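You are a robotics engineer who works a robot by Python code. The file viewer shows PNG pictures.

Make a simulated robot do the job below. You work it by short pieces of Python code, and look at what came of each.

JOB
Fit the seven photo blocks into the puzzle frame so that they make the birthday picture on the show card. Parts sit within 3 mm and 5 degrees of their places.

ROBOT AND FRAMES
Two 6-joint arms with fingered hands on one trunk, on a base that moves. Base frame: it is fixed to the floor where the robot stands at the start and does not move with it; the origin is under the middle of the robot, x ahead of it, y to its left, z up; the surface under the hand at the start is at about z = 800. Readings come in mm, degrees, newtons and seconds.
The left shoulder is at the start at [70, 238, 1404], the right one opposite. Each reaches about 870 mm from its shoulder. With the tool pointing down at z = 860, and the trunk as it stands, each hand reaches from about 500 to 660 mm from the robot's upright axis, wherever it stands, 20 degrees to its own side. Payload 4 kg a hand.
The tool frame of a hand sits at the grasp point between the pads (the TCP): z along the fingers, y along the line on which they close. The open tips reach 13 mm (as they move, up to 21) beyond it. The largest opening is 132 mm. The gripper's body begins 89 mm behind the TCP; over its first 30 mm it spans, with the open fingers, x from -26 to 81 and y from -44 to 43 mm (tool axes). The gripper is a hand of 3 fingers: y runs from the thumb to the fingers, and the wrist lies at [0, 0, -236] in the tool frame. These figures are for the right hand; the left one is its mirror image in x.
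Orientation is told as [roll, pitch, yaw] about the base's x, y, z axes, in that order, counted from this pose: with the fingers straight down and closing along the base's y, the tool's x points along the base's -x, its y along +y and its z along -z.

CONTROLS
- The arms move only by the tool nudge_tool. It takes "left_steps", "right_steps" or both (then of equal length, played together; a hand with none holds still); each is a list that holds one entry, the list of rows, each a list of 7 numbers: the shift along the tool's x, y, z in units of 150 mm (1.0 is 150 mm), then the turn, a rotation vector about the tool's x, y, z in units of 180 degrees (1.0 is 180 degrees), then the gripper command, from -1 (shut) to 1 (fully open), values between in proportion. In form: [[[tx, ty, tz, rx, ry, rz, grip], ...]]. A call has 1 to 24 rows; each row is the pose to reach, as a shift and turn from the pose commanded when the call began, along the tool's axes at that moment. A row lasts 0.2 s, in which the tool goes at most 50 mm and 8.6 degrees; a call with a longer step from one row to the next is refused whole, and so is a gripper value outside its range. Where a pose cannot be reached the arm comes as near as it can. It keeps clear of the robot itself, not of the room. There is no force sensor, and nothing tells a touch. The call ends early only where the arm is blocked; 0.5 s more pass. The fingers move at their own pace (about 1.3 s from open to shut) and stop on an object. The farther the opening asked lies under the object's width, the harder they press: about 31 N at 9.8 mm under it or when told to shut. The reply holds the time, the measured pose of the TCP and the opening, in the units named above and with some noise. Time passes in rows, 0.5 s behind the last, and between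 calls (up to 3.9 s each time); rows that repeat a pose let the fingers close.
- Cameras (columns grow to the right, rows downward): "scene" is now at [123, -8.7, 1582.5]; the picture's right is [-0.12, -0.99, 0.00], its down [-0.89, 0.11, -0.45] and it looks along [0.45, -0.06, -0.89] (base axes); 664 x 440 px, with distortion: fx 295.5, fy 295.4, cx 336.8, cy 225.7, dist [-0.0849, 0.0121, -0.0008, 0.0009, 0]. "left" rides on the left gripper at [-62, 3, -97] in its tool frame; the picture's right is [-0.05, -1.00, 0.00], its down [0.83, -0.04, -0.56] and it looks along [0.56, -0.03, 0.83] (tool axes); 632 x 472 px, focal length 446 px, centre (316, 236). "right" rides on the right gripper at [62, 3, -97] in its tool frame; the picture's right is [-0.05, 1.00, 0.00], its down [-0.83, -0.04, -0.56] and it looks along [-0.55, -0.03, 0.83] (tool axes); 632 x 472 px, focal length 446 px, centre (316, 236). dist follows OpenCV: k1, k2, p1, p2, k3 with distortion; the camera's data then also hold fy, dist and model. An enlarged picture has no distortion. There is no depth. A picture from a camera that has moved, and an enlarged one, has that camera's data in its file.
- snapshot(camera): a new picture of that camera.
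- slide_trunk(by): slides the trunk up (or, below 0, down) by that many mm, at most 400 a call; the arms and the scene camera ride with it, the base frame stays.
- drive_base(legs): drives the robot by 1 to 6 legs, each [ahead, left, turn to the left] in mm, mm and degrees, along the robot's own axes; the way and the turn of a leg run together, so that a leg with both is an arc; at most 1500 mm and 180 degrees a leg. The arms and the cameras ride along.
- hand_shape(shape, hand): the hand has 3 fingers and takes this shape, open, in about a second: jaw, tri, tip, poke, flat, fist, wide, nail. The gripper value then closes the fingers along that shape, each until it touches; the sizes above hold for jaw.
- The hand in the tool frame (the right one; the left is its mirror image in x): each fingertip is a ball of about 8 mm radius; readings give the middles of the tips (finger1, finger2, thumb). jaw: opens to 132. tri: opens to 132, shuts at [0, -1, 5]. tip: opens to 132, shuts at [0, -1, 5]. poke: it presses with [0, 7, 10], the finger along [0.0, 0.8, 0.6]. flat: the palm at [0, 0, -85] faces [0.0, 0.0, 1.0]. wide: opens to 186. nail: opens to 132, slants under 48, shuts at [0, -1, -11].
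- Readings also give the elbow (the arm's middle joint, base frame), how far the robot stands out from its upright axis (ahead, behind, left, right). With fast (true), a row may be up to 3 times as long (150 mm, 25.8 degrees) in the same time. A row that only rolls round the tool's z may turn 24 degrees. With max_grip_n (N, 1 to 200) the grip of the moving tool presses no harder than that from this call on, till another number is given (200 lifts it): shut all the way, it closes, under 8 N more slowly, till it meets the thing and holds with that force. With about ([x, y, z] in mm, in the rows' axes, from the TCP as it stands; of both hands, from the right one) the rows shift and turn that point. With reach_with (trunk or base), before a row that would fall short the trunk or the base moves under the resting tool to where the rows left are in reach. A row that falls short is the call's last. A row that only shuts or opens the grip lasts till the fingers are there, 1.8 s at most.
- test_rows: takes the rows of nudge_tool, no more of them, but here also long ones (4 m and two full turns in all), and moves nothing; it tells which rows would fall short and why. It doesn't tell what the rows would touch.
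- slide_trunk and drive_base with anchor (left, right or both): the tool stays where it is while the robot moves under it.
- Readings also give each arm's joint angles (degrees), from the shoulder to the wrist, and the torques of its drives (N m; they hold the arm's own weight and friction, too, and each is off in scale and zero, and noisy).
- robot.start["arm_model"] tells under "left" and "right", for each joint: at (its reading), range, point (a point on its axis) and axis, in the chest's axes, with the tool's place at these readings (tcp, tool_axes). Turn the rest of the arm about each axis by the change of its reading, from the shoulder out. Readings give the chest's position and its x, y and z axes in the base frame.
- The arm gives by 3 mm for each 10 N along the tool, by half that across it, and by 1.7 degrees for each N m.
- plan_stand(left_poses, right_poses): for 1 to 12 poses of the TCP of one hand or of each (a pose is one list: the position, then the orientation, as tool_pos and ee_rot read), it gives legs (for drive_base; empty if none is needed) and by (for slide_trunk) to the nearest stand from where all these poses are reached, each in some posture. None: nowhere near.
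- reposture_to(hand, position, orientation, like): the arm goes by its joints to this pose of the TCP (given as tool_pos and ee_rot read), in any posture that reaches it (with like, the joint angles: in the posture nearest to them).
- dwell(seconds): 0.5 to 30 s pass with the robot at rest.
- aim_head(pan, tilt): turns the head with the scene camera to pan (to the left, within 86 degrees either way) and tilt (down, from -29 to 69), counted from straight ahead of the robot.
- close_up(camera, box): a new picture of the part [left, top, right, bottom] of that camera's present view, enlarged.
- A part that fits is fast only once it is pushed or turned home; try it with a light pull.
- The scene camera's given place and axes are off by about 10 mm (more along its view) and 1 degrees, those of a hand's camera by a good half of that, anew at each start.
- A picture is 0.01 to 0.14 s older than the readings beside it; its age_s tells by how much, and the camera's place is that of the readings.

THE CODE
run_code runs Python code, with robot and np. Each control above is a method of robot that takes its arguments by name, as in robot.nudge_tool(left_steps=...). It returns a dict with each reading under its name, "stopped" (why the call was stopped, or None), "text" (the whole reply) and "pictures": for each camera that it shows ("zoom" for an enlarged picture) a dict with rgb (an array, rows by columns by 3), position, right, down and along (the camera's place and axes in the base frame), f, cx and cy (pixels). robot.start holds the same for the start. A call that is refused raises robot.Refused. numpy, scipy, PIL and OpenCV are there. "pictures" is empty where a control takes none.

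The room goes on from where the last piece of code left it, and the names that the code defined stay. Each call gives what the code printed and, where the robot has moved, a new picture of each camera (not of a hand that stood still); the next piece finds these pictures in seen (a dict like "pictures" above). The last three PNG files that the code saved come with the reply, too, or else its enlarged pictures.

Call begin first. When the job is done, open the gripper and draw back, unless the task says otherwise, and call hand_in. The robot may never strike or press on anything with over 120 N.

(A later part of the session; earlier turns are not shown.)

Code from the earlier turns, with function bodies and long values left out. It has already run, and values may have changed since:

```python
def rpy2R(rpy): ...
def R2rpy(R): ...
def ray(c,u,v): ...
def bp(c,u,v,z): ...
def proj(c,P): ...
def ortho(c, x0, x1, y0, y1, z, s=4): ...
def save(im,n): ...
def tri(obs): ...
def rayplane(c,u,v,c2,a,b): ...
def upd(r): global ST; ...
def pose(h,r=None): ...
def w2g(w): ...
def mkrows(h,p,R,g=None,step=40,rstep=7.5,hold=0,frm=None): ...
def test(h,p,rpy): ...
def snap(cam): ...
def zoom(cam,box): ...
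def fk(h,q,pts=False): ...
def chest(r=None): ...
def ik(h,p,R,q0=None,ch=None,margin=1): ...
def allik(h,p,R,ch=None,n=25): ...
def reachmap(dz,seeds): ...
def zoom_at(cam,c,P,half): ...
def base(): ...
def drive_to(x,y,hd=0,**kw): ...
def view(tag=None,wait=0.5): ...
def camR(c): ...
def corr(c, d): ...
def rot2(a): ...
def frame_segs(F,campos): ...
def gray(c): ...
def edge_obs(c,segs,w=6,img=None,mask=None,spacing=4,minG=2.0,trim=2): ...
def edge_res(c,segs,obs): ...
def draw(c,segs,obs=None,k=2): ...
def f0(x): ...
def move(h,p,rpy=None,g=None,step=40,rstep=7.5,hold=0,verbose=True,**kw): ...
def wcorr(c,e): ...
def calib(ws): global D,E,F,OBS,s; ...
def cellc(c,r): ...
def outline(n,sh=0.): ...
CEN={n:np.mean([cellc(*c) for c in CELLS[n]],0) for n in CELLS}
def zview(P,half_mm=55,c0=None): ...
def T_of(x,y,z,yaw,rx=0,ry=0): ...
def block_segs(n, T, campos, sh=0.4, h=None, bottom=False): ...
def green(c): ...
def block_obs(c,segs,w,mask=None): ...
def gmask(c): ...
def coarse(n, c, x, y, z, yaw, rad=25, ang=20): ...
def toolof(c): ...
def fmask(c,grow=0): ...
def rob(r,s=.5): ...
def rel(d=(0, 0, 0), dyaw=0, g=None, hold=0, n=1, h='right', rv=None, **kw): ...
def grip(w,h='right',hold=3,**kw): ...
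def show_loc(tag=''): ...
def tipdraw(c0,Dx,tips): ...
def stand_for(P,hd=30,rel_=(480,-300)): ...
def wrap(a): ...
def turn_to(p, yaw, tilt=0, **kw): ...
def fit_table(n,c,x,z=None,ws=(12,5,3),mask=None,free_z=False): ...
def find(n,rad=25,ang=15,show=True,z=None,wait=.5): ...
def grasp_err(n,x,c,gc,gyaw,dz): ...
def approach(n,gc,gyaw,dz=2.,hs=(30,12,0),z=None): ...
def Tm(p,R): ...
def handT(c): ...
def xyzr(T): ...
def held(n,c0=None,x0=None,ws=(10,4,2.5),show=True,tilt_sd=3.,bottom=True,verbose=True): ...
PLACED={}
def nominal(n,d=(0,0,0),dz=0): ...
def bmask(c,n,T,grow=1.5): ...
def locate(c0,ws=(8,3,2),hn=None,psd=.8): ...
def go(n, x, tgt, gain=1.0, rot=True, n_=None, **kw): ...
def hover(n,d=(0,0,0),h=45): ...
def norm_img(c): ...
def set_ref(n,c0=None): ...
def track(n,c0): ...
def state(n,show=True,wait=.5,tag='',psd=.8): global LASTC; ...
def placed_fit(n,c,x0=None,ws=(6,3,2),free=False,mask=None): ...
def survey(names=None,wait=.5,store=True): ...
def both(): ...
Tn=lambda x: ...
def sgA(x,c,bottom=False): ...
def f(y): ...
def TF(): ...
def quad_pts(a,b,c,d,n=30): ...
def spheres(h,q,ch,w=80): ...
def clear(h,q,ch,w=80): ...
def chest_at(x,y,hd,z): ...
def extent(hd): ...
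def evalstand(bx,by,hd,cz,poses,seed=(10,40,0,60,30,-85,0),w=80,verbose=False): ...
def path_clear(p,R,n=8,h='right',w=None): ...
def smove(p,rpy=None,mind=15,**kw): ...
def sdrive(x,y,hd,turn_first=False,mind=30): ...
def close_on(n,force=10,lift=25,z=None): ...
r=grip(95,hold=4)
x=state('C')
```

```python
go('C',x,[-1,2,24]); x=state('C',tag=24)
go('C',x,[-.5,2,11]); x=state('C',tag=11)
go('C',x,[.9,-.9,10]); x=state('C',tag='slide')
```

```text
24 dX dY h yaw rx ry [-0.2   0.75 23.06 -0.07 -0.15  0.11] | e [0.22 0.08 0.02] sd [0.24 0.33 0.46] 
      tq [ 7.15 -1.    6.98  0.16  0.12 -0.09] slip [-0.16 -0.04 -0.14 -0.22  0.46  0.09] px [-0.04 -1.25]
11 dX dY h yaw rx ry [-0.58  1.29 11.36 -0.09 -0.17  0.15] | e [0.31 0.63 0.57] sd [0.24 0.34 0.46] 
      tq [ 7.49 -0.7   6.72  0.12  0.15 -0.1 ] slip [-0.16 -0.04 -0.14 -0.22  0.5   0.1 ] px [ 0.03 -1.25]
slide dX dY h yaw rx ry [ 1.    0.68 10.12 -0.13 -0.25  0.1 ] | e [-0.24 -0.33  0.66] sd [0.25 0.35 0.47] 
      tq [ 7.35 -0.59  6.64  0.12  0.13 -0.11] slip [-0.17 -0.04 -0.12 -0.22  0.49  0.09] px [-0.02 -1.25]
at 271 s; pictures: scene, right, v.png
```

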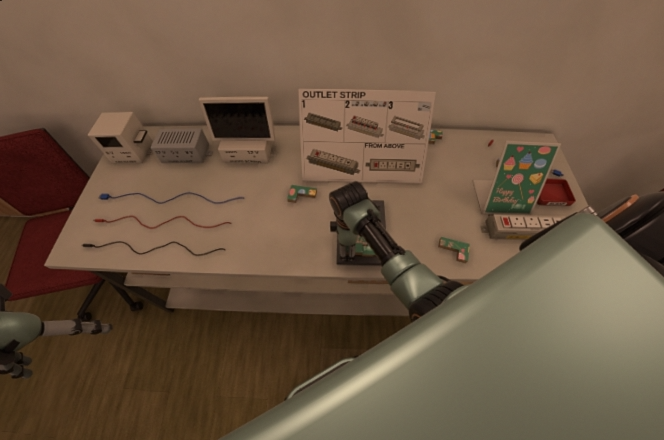

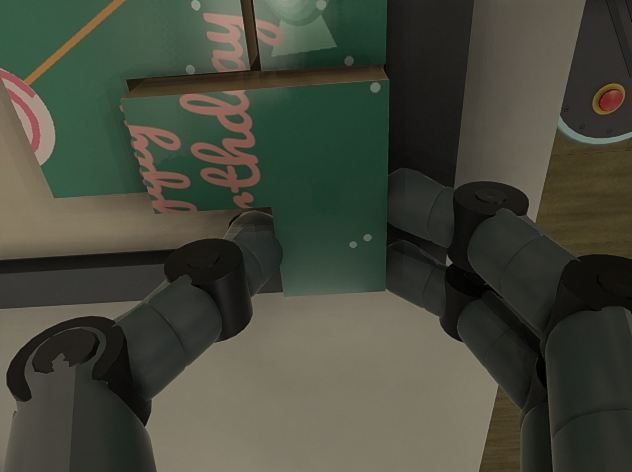

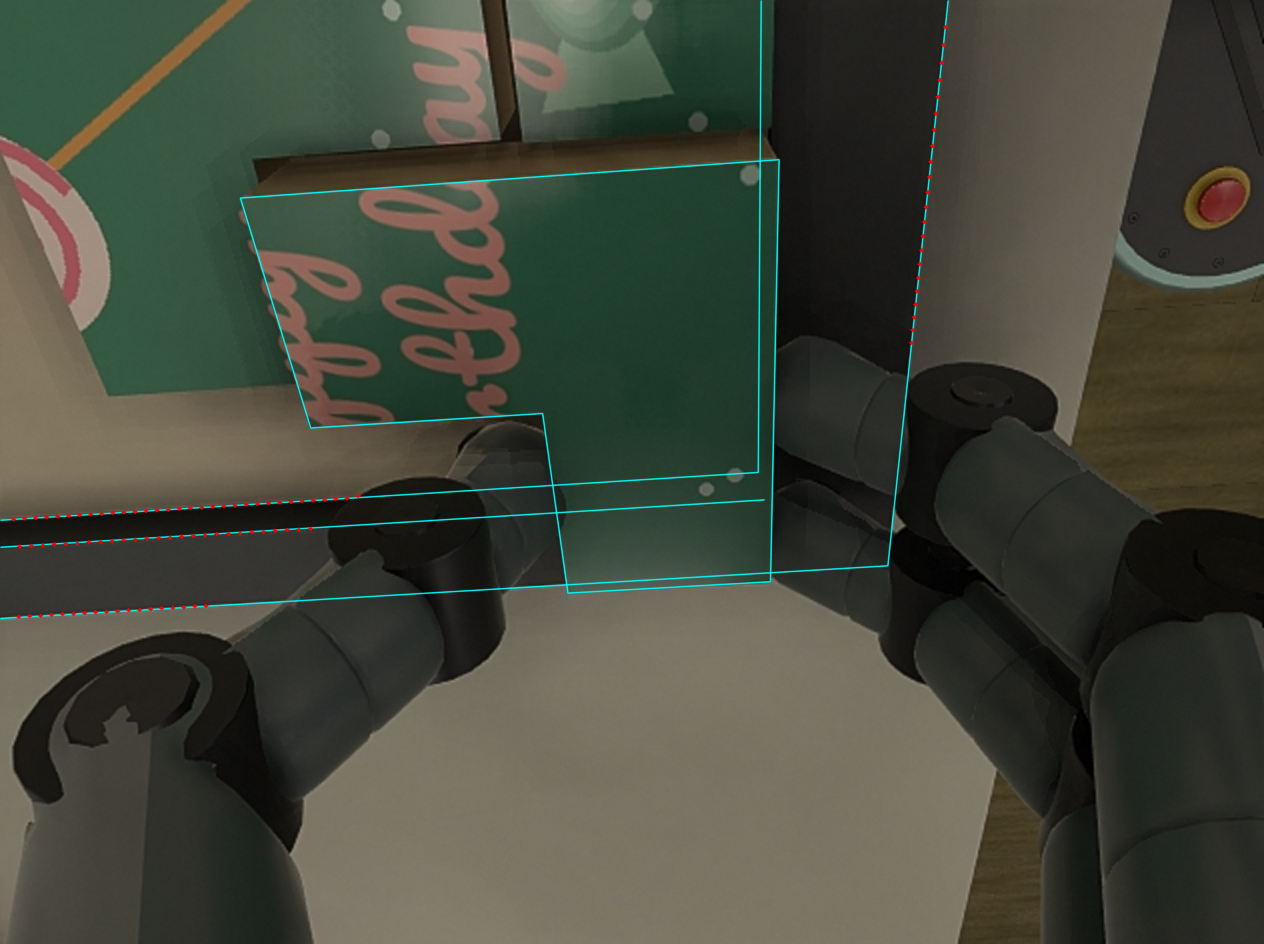

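```python
def settle(n,x,tgt,ok,tries=5,gain=.8,rot=False):
    for i in range(tries):
        if ok(x): return x,True
        go(n,x,tgt,gain=gain,rot=rot); x=state(n,tag='adj')
    return x,ok(x)
x,ok=settle('C',x,[.9,-.9,9.5],lambda x: 0.2<x[0]<1.8 and x[1]<-.3)
if ok:
    rel([0,0,-3.5],n=2); x=state('C',tag='down')
```

```text
adj dX dY h yaw rx ry [ 0.16 -0.75  8.44 -0.19 -0.18  0.03] | e [-0.56 -0.84  0.46] sd [0.24 0.36 0.48] 
      tq [ 7.61 -0.51  6.75  0.06  0.11 -0.1 ] slip [-0.14 -0.03 -0.15 -0.26  0.53  0.09] px [ 0.12 -1.24]
adj dX dY h yaw rx ry [ 1.4  -1.05 10.08 -0.18 -0.15  0.07] | e [-0.46  0.09  0.79] sd [0.25 0.35 0.47] 
      tq [ 7.42 -0.64  6.79  0.12  0.12 -0.12] slip [-0.16 -0.03 -0.14 -0.26  0.54  0.1 ] px [ 0.06 -1.32]
down dX dY h yaw rx ry [ 2.14 -1.22  6.69 -0.09 -0.08  0.05] | e [0.44 0.12 0.31] sd [0.25 0.36 0.47] 
      tq [ 7.26 -0.49  6.65  0.13  0.06 -0.11] slip [-0.15 -0.04 -0.16 -0.24  0.58  0.06] px [ 0.03 -1.29]
at 274 s; pictures: scene, right, v.png
```

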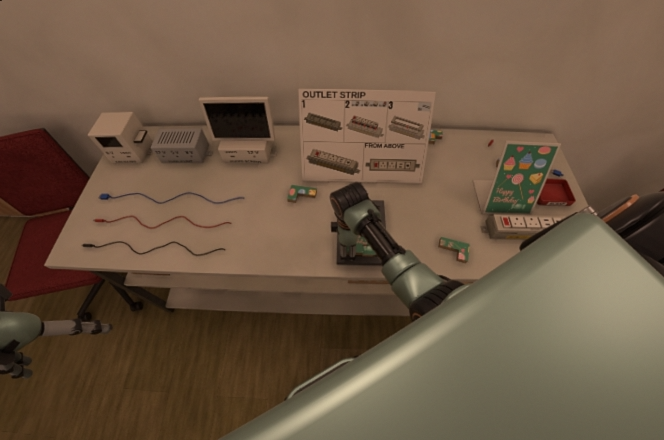

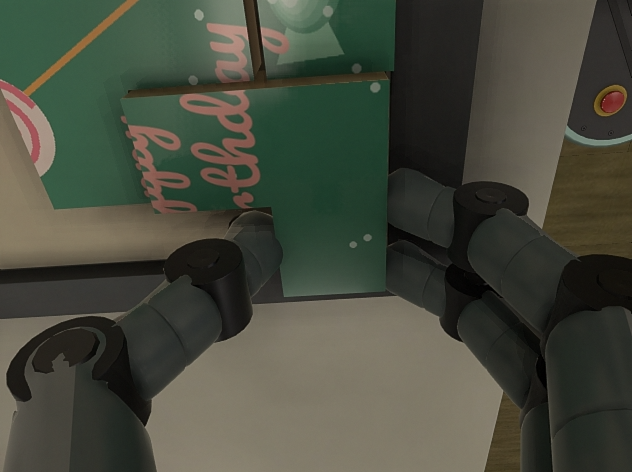

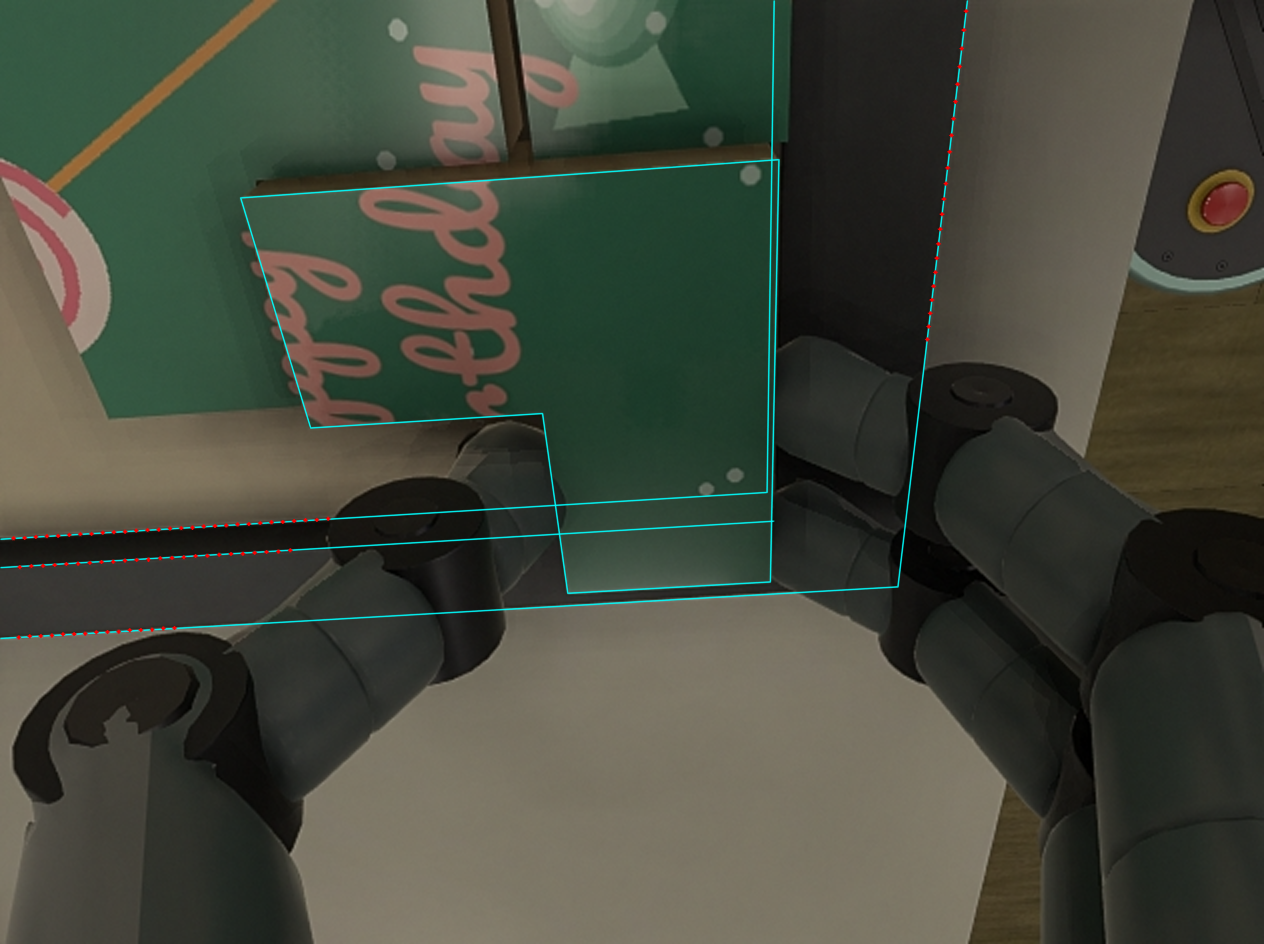

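```python
go('C',x,[1.5,-.9,4.2],rot=False); x=state('C',tag='down')
x,ok=settle('C',x,[-.5,-.7,4.0],lambda x: x[0]<.1 and x[2]<5,tries=3)
r=grip(36,hold=4); print(r['right_grip_width'])
PLACED['C']=x[[0,1,3]]
rel([0,0,30],n=5)
grip(110,hold=1); move('right',[300,-20,880],[0,0,0])
c=survey()
```

```text
down dX dY h yaw rx ry [ 2.33 -0.24  4.64 -0.15  0.36  0.06] | e [ 0.44 -0.65 -0.51] sd [0.25 0.36 0.46] 
      tq [ 6.99 -0.13  6.67  0.15  0.14 -0.12] slip [-0.15 -0.04 -0.19 -0.26  0.61  0.05] px [ 0.05 -1.34]
adj dX dY h yaw rx ry [-0.33 -0.96  3.28 -0.04  0.28  0.26] | e [ 1.06 -0.61  0.54] sd [0.21 0.39 0.44] 
      tq [ 7.6  -0.73  6.47  0.09  0.1  -0.11] slip [-0.13 -0.1  -0.12 -0.13  0.47  0.12] px [-0.28 -0.99]
34.9
right at [300.2 -18.3 879.8] [0.1, -0.2, 0.1] err [ 0.2  1.7 -0.2] 0.25 w 109.2 J [-0.3, 6.8, 0.0, 93.7, 6.8, -93.1, -60.0]
e [-0.6  -0.4   0.86  0.    0.02 -0.09] sd [0.07 0.17 0.08]
A [ 0.01 -0.95  0.05] sd [0.03 0.03 0.08] (102, 103) free [-0.18 -0.85  0.18  0.42  0.33 -0.14]
E [ 1.89 -0.94 -0.15] sd [0.05 0.04 0.1 ] (92, 105) free [ 2.02 -0.88 -0.37 -0.15 -0.37  0.18]
C [-0.   -0.21  0.18] sd [0.03 0.04 0.09] (94, 100) free [-0.55 -0.26  0.08  1.17 -0.53  0.54]
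at 284 s; pictures: scene, right, v.png
```

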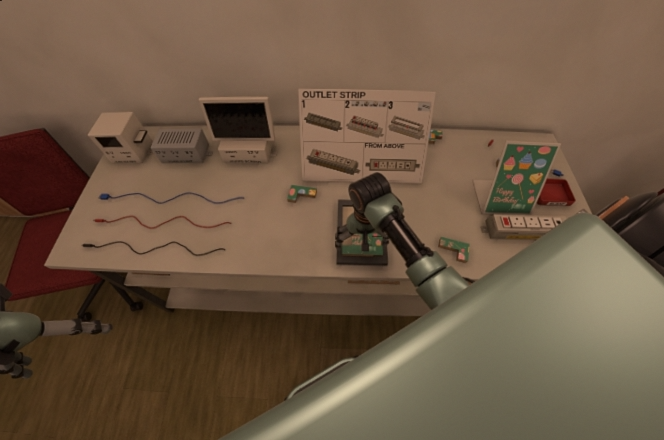

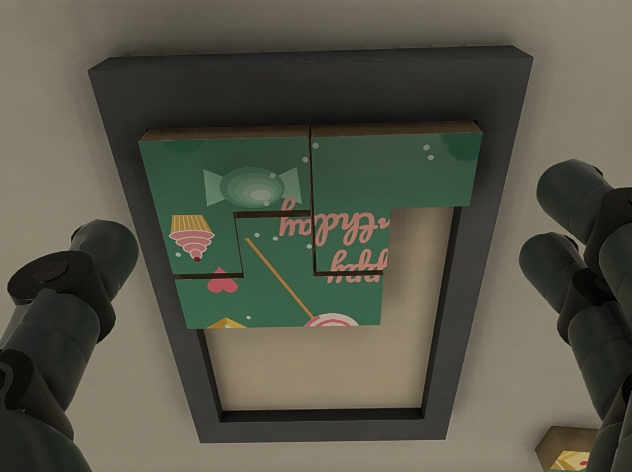

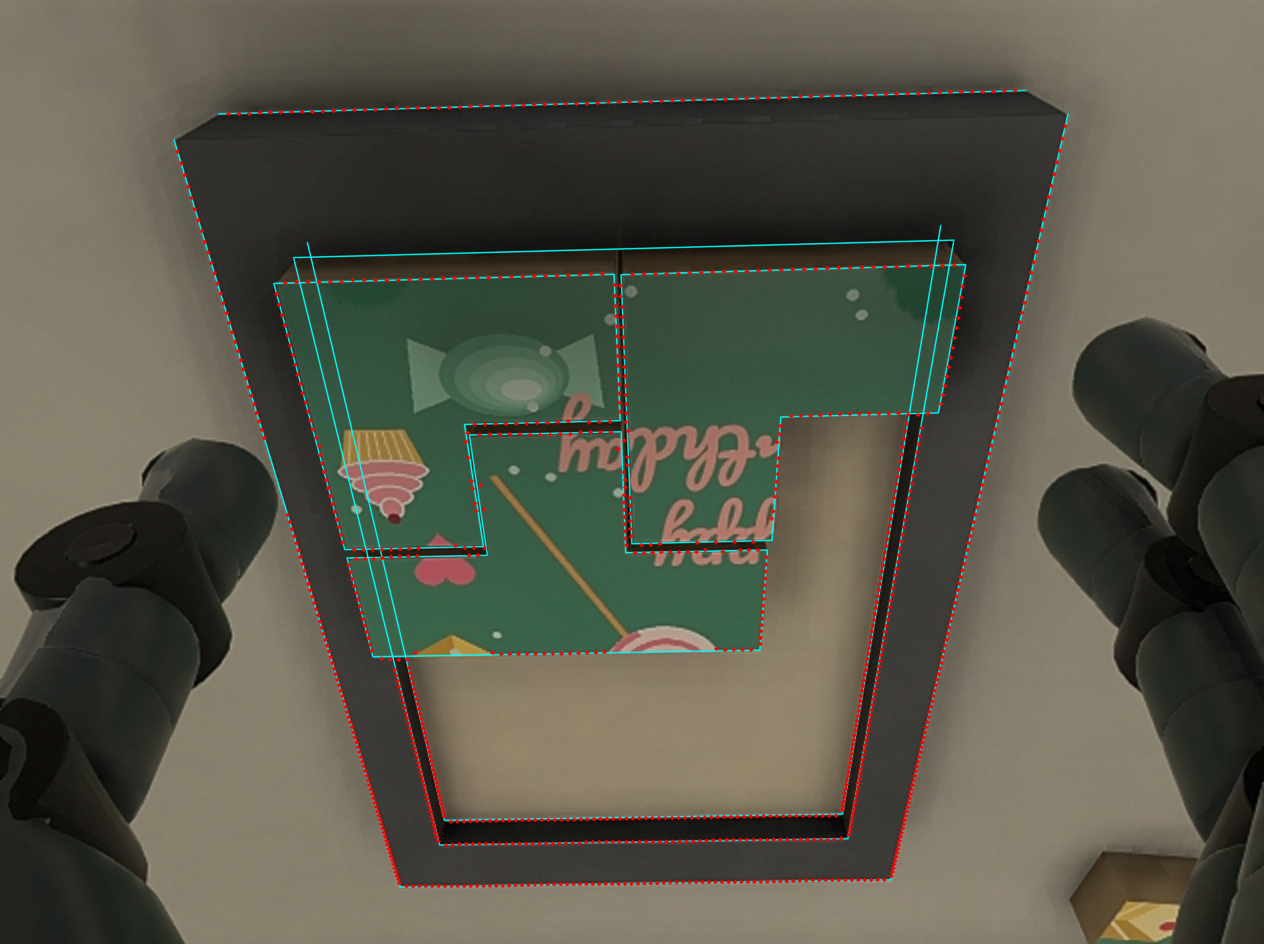

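```python
grip(76,hold=1)
smove([330,-40,915],[0,0,-60])
sdrive(-240,-280,30)
smove([315,-300,890],[0,0,-107])
x,c=find('D',rad=25,ang=10)
tgt=np.r_[x[:2]+rot2(x[2])@(np.array([13,30])-CEN['D']),820]; print(tgt,path_clear(tgt,[0,0,x[2]]))
approach('D',(13,30),0,2.)
```

```text
clearance (223, 'outlet', 'finger') ik 0.0 [  3.  13.   0.  95.  13. -98.   1.]
right at [329.9 -41.  916.4] [-0.3, -0.2, -60.1] err [-0.1 -1.   1.4] 0.37 w 75.8 J [2.8, 13.1, 0.0, 95.8, 13.0, -98.6, 1.1]
drive clearance (108, 'strip', 'finger', 'right') front 94
base [-235.5 -278.5   29.2] stands [504.0, 269.0, 516.0, 368.0] R [292.1, -337.6, 916.1] L [-56.9, 238.4, 1102.4]
clearance (98, 'strip', 'finger') ik 0.0 [ 10.   8.   0.  84.   8. -93.  46.]
right at [ 315.1 -303.1  890.1] [-0.3, -0.2, -107.2] err [ 0.1 -3.1  0.1] 0.41 w 75.8 J [9.0, 8.3, 0.0, 84.5, 8.4, -93.7, 45.8]
D x,y,yaw,z [ 316.56 -315.08 -106.74  818.03] inliers (75, 81)
[ 303.47 -332.55  820.  ] ((55, 'strip', 'finger'), np.float64(5.550713139286167e-13), array([  6.71,   9.98,   0.  ,  73.76,  10.08, -80.7 ,  43.36]))
right at [ 301.5 -333.5  860.3] [0.3, -0.1, -107.1] err [-1.97 -0.95  0.5 ] 0.48 w 75.8 J [4.4, 11.0, 0.0, 84.0, 10.8, -88.2, 45.3]
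D x,y,yaw,z [ 316.94 -315.37 -106.95  817.28] inliers (64, 68)
  step [  2.53  -1.36 -11.01] [0.03 0.31 0.04]
D x,y,yaw,z [ 317.63 -315.94 -106.92  815.52] inliers (59, 63)
  step [ -0.88  -1.03 -18.55] [-0.14  0.14 -0.22]
D x,y,yaw,z [ 317.12 -315.43 -106.95  817.41] inliers (69, 74)
  step [ -0.33  -1.02 -12.29] [-0.08 -0.29 -0.21]
D x,y,yaw,z [ 317.15 -314.84 -106.86  818.29] inliers (77, 80)
  left [-0.4   0.33  0.83] [0.01 0.06 0.34]
D x,y,yaw,z [ 316.55 -315.67 -106.89  816.41] inliers (77, 80)
  left [-0.54 -0.05  0.6 ] [ 0.11 -0.09 -0.16]
D x,y,yaw,z [ 316.38 -315.76 -106.91  816.45] inliers (75, 79)
  left [-0.31  0.06  0.44] [ 0.11 -0.09 -0.18]
at 302 s; pictures: scene, right, left, v.png
```

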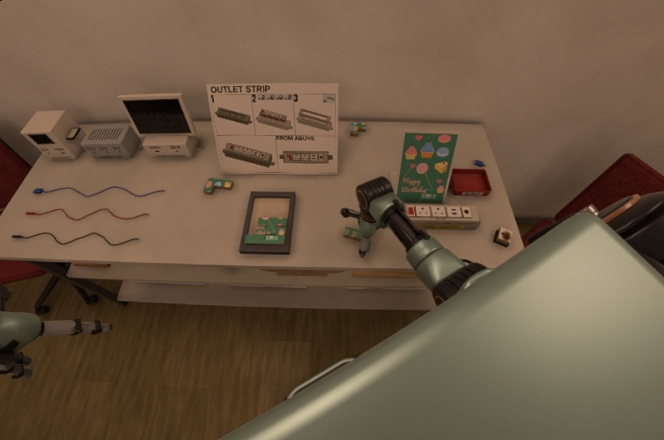

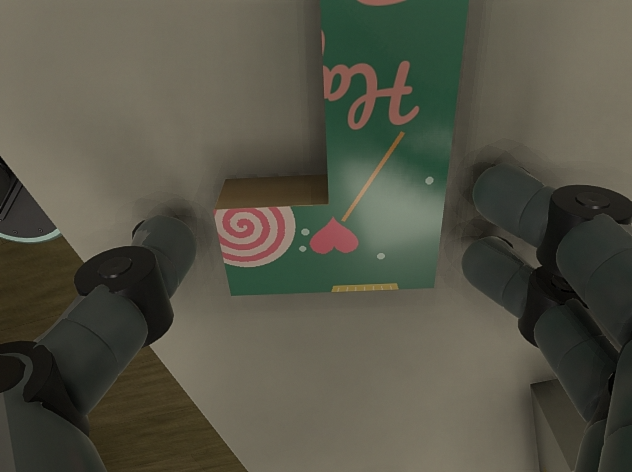

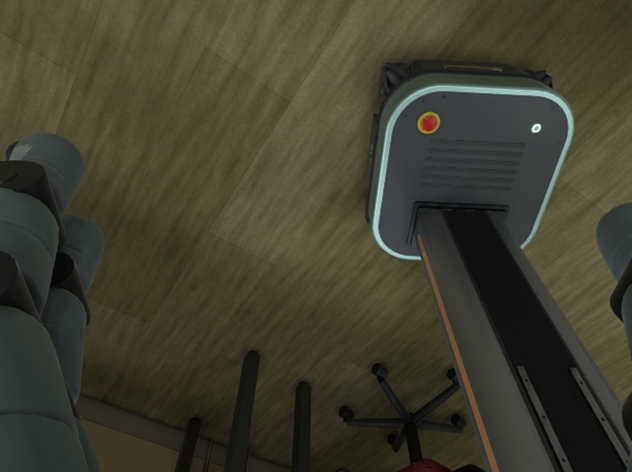

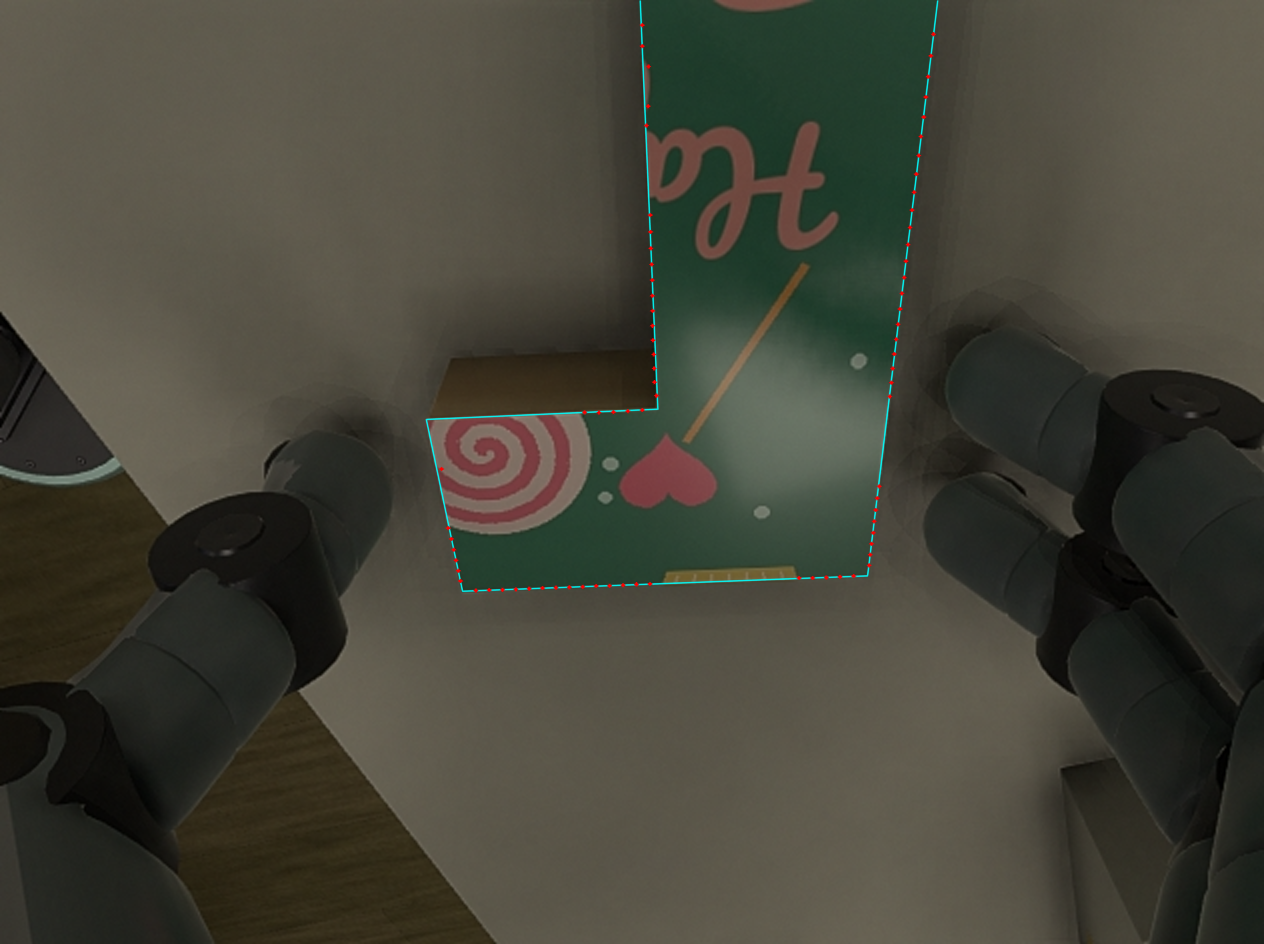

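```python
close_on('D',12)
rel([0,0,60],n=3)
sdrive(-185,25,30)
hover('D',(5,2,0),45)
x=state('D')
```

```text
D x,y,yaw,z [ 316.38 -315.75 -106.9   816.47] inliers (76, 79)
before [-20.46   7.25  -1.49  -0.17   0.05   0.13]
54.8 [[11.7, 34.8, 4.7], [-11.8, 34.2, 4.6], [0.2, -37.0, 3.9]]
closed [-20.81   6.93  -1.21  -0.34  -0.27   0.1 ] [-1.06 -1.02]
lifted [-20.85   6.92  -1.36  -0.33  -0.27  -0.34] [-1.23 -1.62]
held D [-20.58   6.95  -1.71  -0.43  -0.33  -0.35] sd [0.12 0.03 0.12 0.08 0.15 0.15] inl 61 62 w 54.8
HELD [-20.85   6.92  -1.36  -0.33  -0.27  -0.34] 31
drive clearance (74, 'strip', 'finger', 'right') front 112
base [-188.6   27.6   29.4] stands [516.0, 246.0, 518.0, 378.0] R [352.6, -27.3, 905.0] L [-7.4, 544.6, 1102.6]
right at [398.3   5.1 904.8] [-0.2, 0.0, -1.0] err [ 0.96 -1.11 -0.2 ] 0.21 w 54.8 J [14.7, 9.8, 0.0, 79.3, 9.4, -94.0, -61.3]
right at [397.3   5.1 874.4] [0.5, 0.5, -1.0] err [-0.04 -1.11 -1.76] 0.28 w 54.8 J [15.1, 9.4, 0.0, 73.4, 9.8, -88.8, -62.1]
 dX dY h yaw rx ry [ 4.88  0.3  43.23  0.02  0.17 -0.11] | e [0.31 0.73 0.61] sd [0.27 0.28 0.21] 
      tq [ 9.7   1.31  6.8   0.18  0.15 -0.11] slip [ 0.01  0.02 -0.16 -0.    0.02 -0.2 ] px [ 0.02 -0.23]
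at 316 s; pictures: scene, right, left, v.png
```

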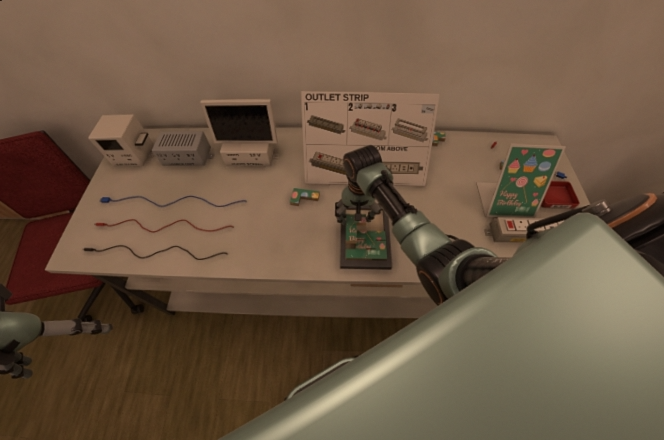

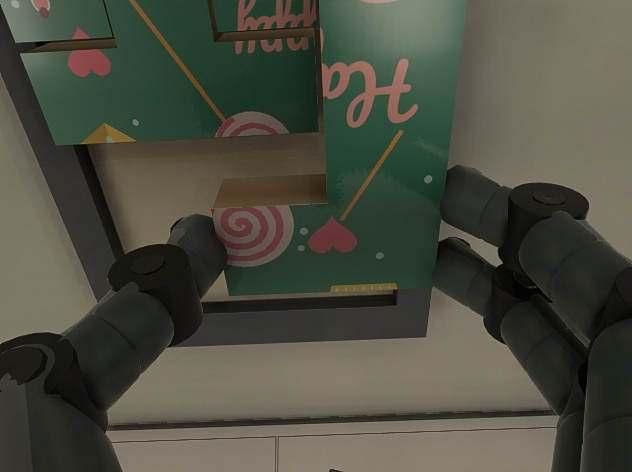

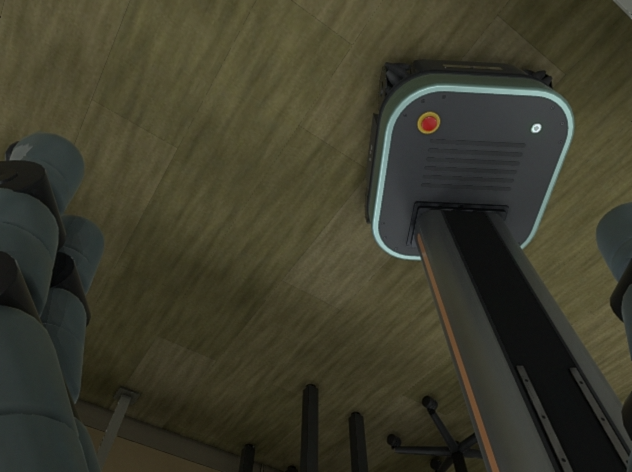

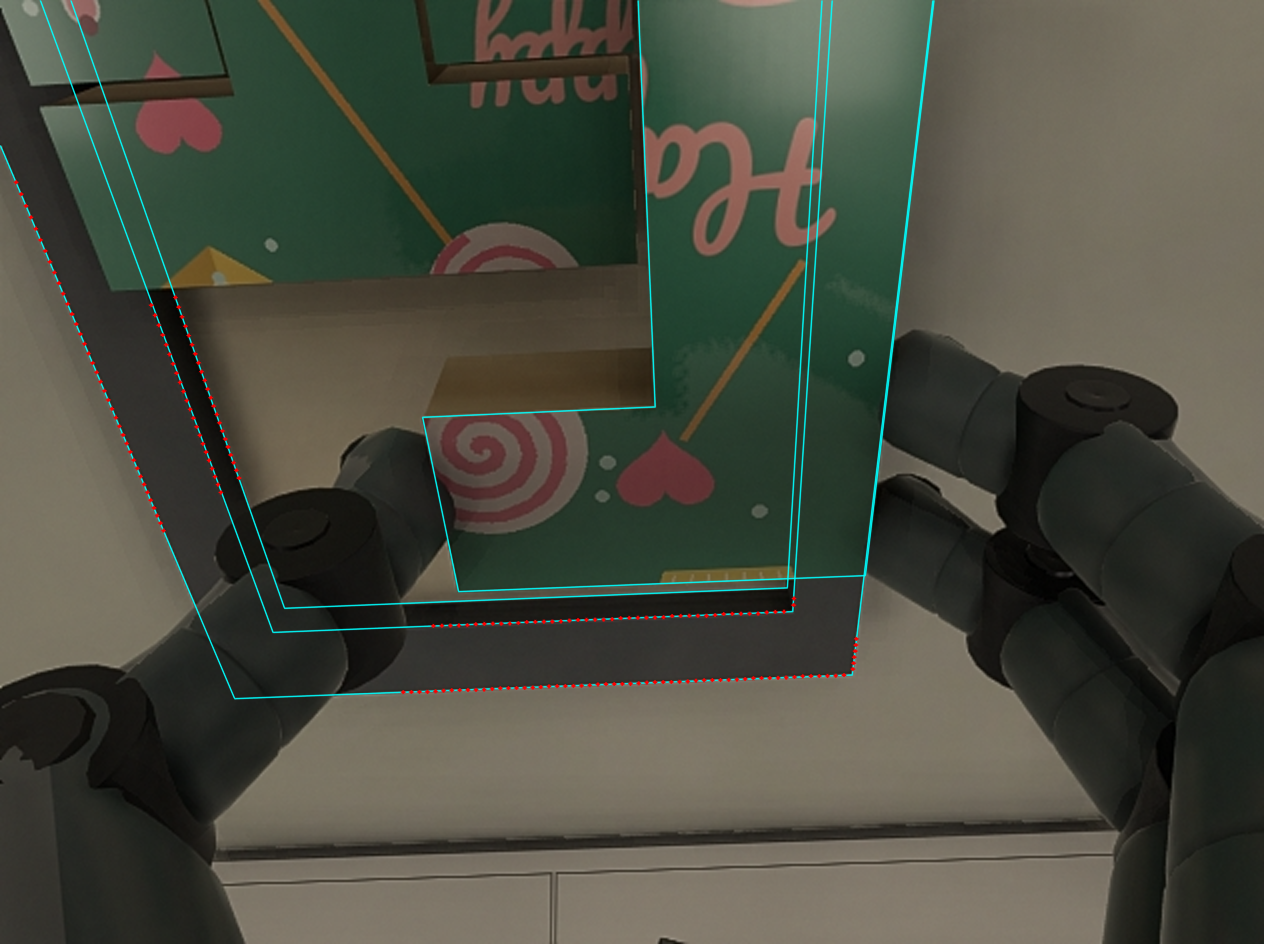

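```python
go('D',x,[5,2,24]); x=state('D',tag=24)
go('D',x,[5,1.8,11]); x=state('D',tag=11)
x,ok=settle('D',x,[4.5,-1.0,10],lambda x: x[1]<-.5 and abs(x[3])<.45 and x[2]>8.3,gain=1.,rot=True)
if ok:
    rel([0,0,-4],n=2); x=state('D',tag='down')
```

```text
24 dX dY h yaw rx ry [ 5.58  2.73 25.91 -0.05  0.33  1.74] | e [1.24 0.42 0.48] sd [0.24 0.26 0.17] 
      tq [ 9.74  1.24  6.85  0.22  0.11 -0.1 ] slip [ 0.15 -0.33  0.49 -0.01  0.16  1.57] px [-1.14  2.13]
11 dX dY h yaw rx ry [ 4.78  1.47 10.82 -0.05 -0.04 -0.14] | e [-0.12 -0.47  0.85] sd [0.23 0.17 0.12] 
      tq [ 9.88  1.83  6.68  0.17  0.11 -0.11] slip [ 0.17 -0.34  0.49 -0.01  0.16  1.59] px [-1.17  2.21]
adj dX dY h yaw rx ry [ 4.58 -0.78  9.98 -0.06 -0.01 -0.07] | e [-0.71  0.25  0.61] sd [0.23 0.17 0.12] 
      tq [ 9.53  1.23  6.54  0.17  0.16 -0.12] slip [ 0.17 -0.32  0.51 -0.04  0.18  1.63] px [-1.06  2.27]
down dX dY h yaw rx ry [ 5.62 -0.4   5.93 -0.06 -0.03 -0.17] | e [-0.67 -0.44  1.17] sd [0.23 0.17 0.12] 
      tq [ 9.59  1.07  6.63  0.15  0.17 -0.09] slip [ 0.16 -0.34  0.51 -0.01  0.16  1.64] px [-1.16  2.25]
at 321 s; pictures: scene, right, v.png
```

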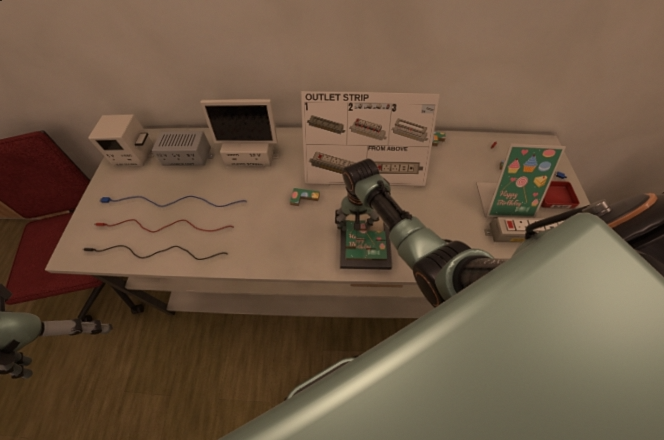

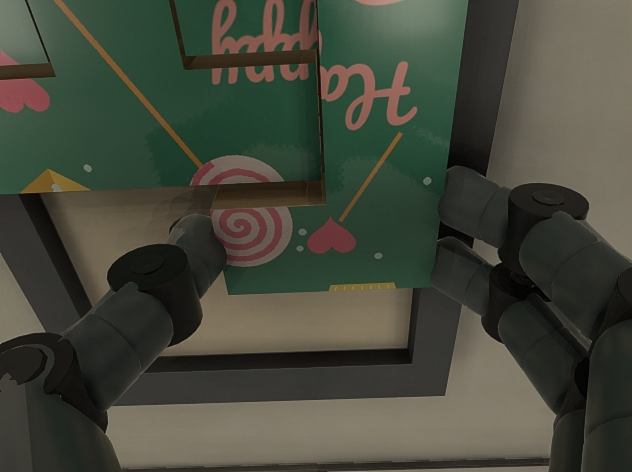

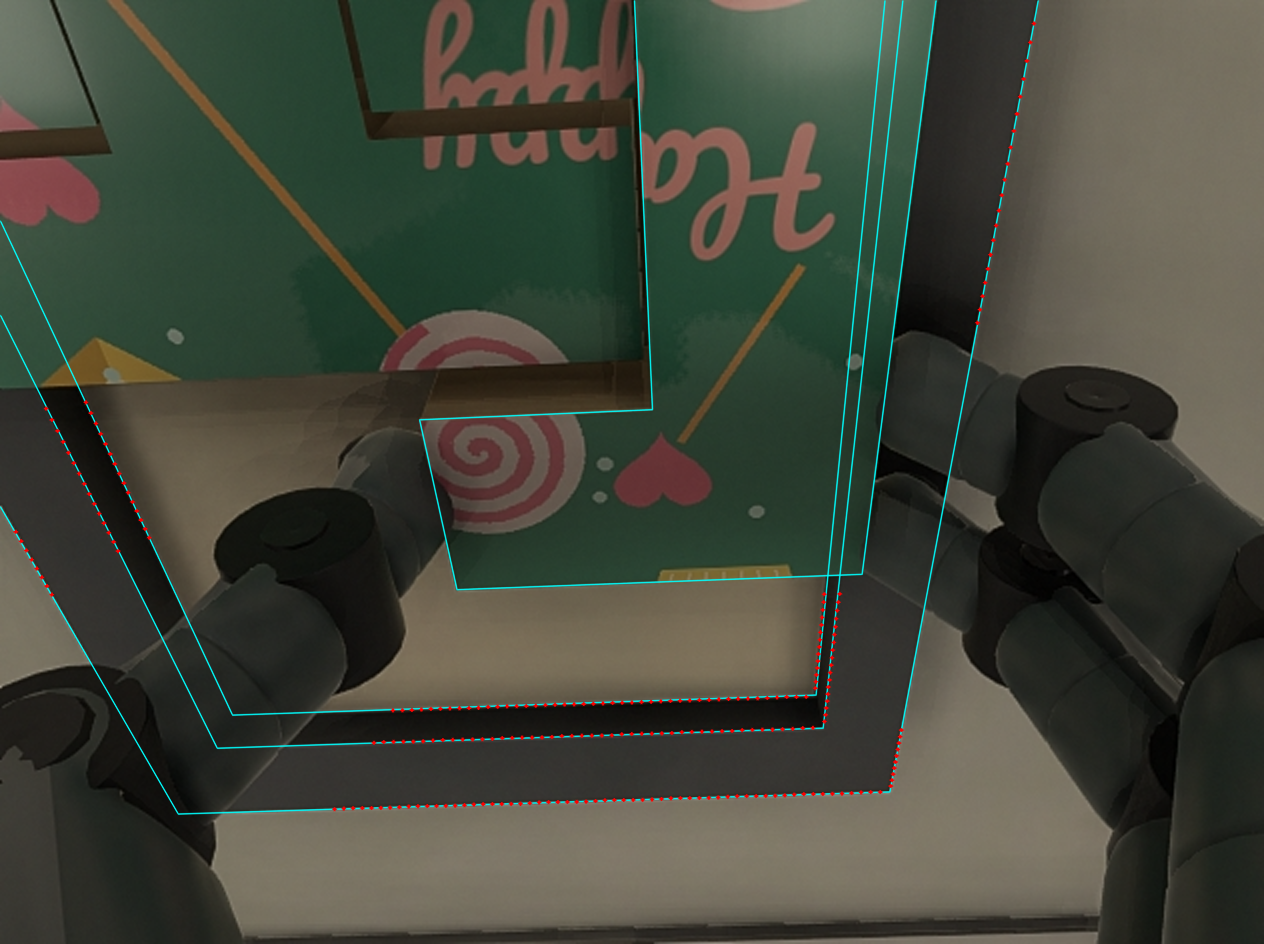

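```python
go('D',x,[4.5,0,3.6],rot=False,n_=2); x=state('D',tag='down')
go('D',x,[0.5,.4,3.6],rot=False,n_=3); x=state('D',tag='slide')
go('D',x,[-1.4,.7,3.4],rot=False,n_=2); x=state('D',tag='push')
```

```text
down dX dY h yaw rx ry [ 4.01  0.25  4.46 -0.05  0.03 -0.12] | e [-0.15  0.98  0.35] sd [0.23 0.16 0.12] 
      tq [ 9.59  1.68  6.69  0.18  0.14 -0.1 ] slip [ 0.17 -0.34  0.5  -0.01  0.16  1.63] px [-1.18  2.26]
slide dX dY h yaw rx ry [ 0.32 -0.45  3.42  0.06 -0.01 -0.08] | e [-0.11 -0.07  0.77] sd [0.23 0.16 0.12] 
      tq [ 9.64  1.24  6.45  0.2   0.11 -0.12] slip [ 0.18 -0.35  0.5   0.04  0.16  1.59] px [-1.22  2.29]
push dX dY h yaw rx ry [-1.16  0.8   4.29  0.04 -0.07 -0.05] | e [ 0.15 -1.1   0.03] sd [0.23 0.16 0.13] 
      tq [ 8.57 -0.02  6.71  0.5   0.06 -0.07] slip [ 0.22 -0.5   0.34  0.03  0.18  1.18] px [-1.84  2.1 ]
at 324 s; pictures: scene, right, v.png
```

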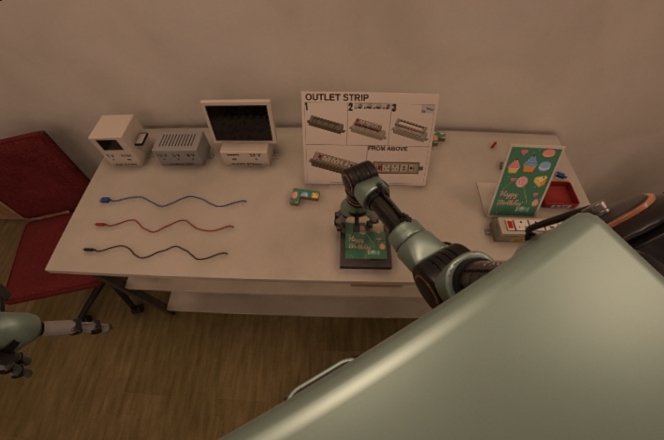

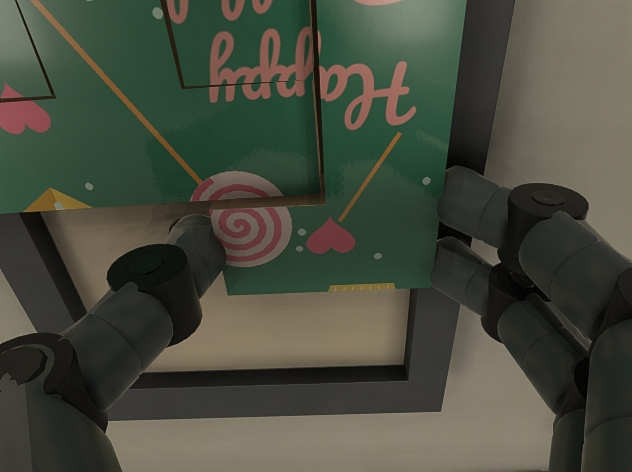

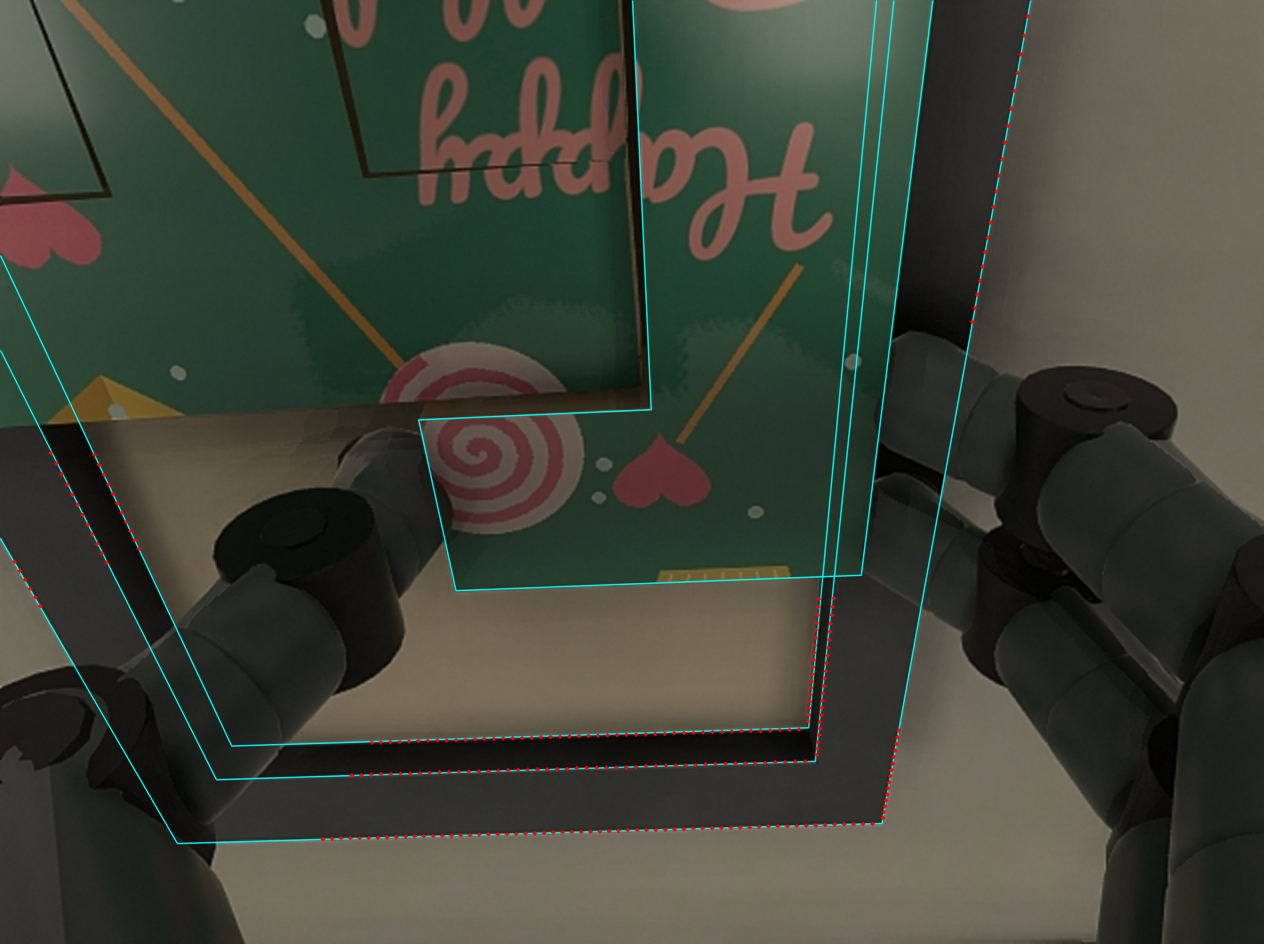

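```python
rel([0.2,-.5,-1.2]); x=state('D',tag='ease')
r=grip(66,hold=4); print(r['right_grip_width'])
PLACED['D']=x[[0,1,3]]; PLACED['E'][0]=-.3
rel([0,0,30],n=5)
grip(110,hold=1); move('right',[310,-20,880],[0,0,0])
c=survey()
```

```text
ease dX dY h yaw rx ry [-1.04  0.84  3.34 -0.   -0.09  0.59] | e [-0.35  0.45  0.54] sd [0.24 0.16 0.12] 
      tq [ 7.85  0.08  5.44  0.65 -0.34 -0.07] slip [ 0.44 -0.45  0.59 -0.03  0.08  1.94] px [-1.57  3.82]
66.8
right at [308.4 -18.1 880. ] [0.0, -0.4, 0.1] err [-1.6  1.9  0. ] 0.41 w 110.1 J [-2.0, 8.0, 0.0, 95.4, 7.8, -92.9, -59.7]
e [-0.23 -0.75  0.42 -0.04  0.04 -0.02] sd [0.07 0.17 0.08]
A [-0.01 -0.97 -0.01] sd [0.04 0.03 0.08] (86, 91) free [-0.05 -1.   -0.3  -0.28 -0.66  0.91]
E [-0.92 -0.51  0.81] sd [0.07 0.05 0.14] (66, 85) free [-0.36 -0.35  0.32 -0.92 -0.82 -0.91]
C [-0.65 -0.28 -0.1 ] sd [0.03 0.04 0.09] (82, 89) free [-0.92 -0.36  0.06  0.86  0.49 -0.2 ]
D [-1.62  0.42 -0.05] sd [0.09 0.03 0.06] (90, 94) free [-1.14  0.45 -0.08 -0.27  0.5  -0.06]
at 332 s; pictures: scene, right, v.png
```

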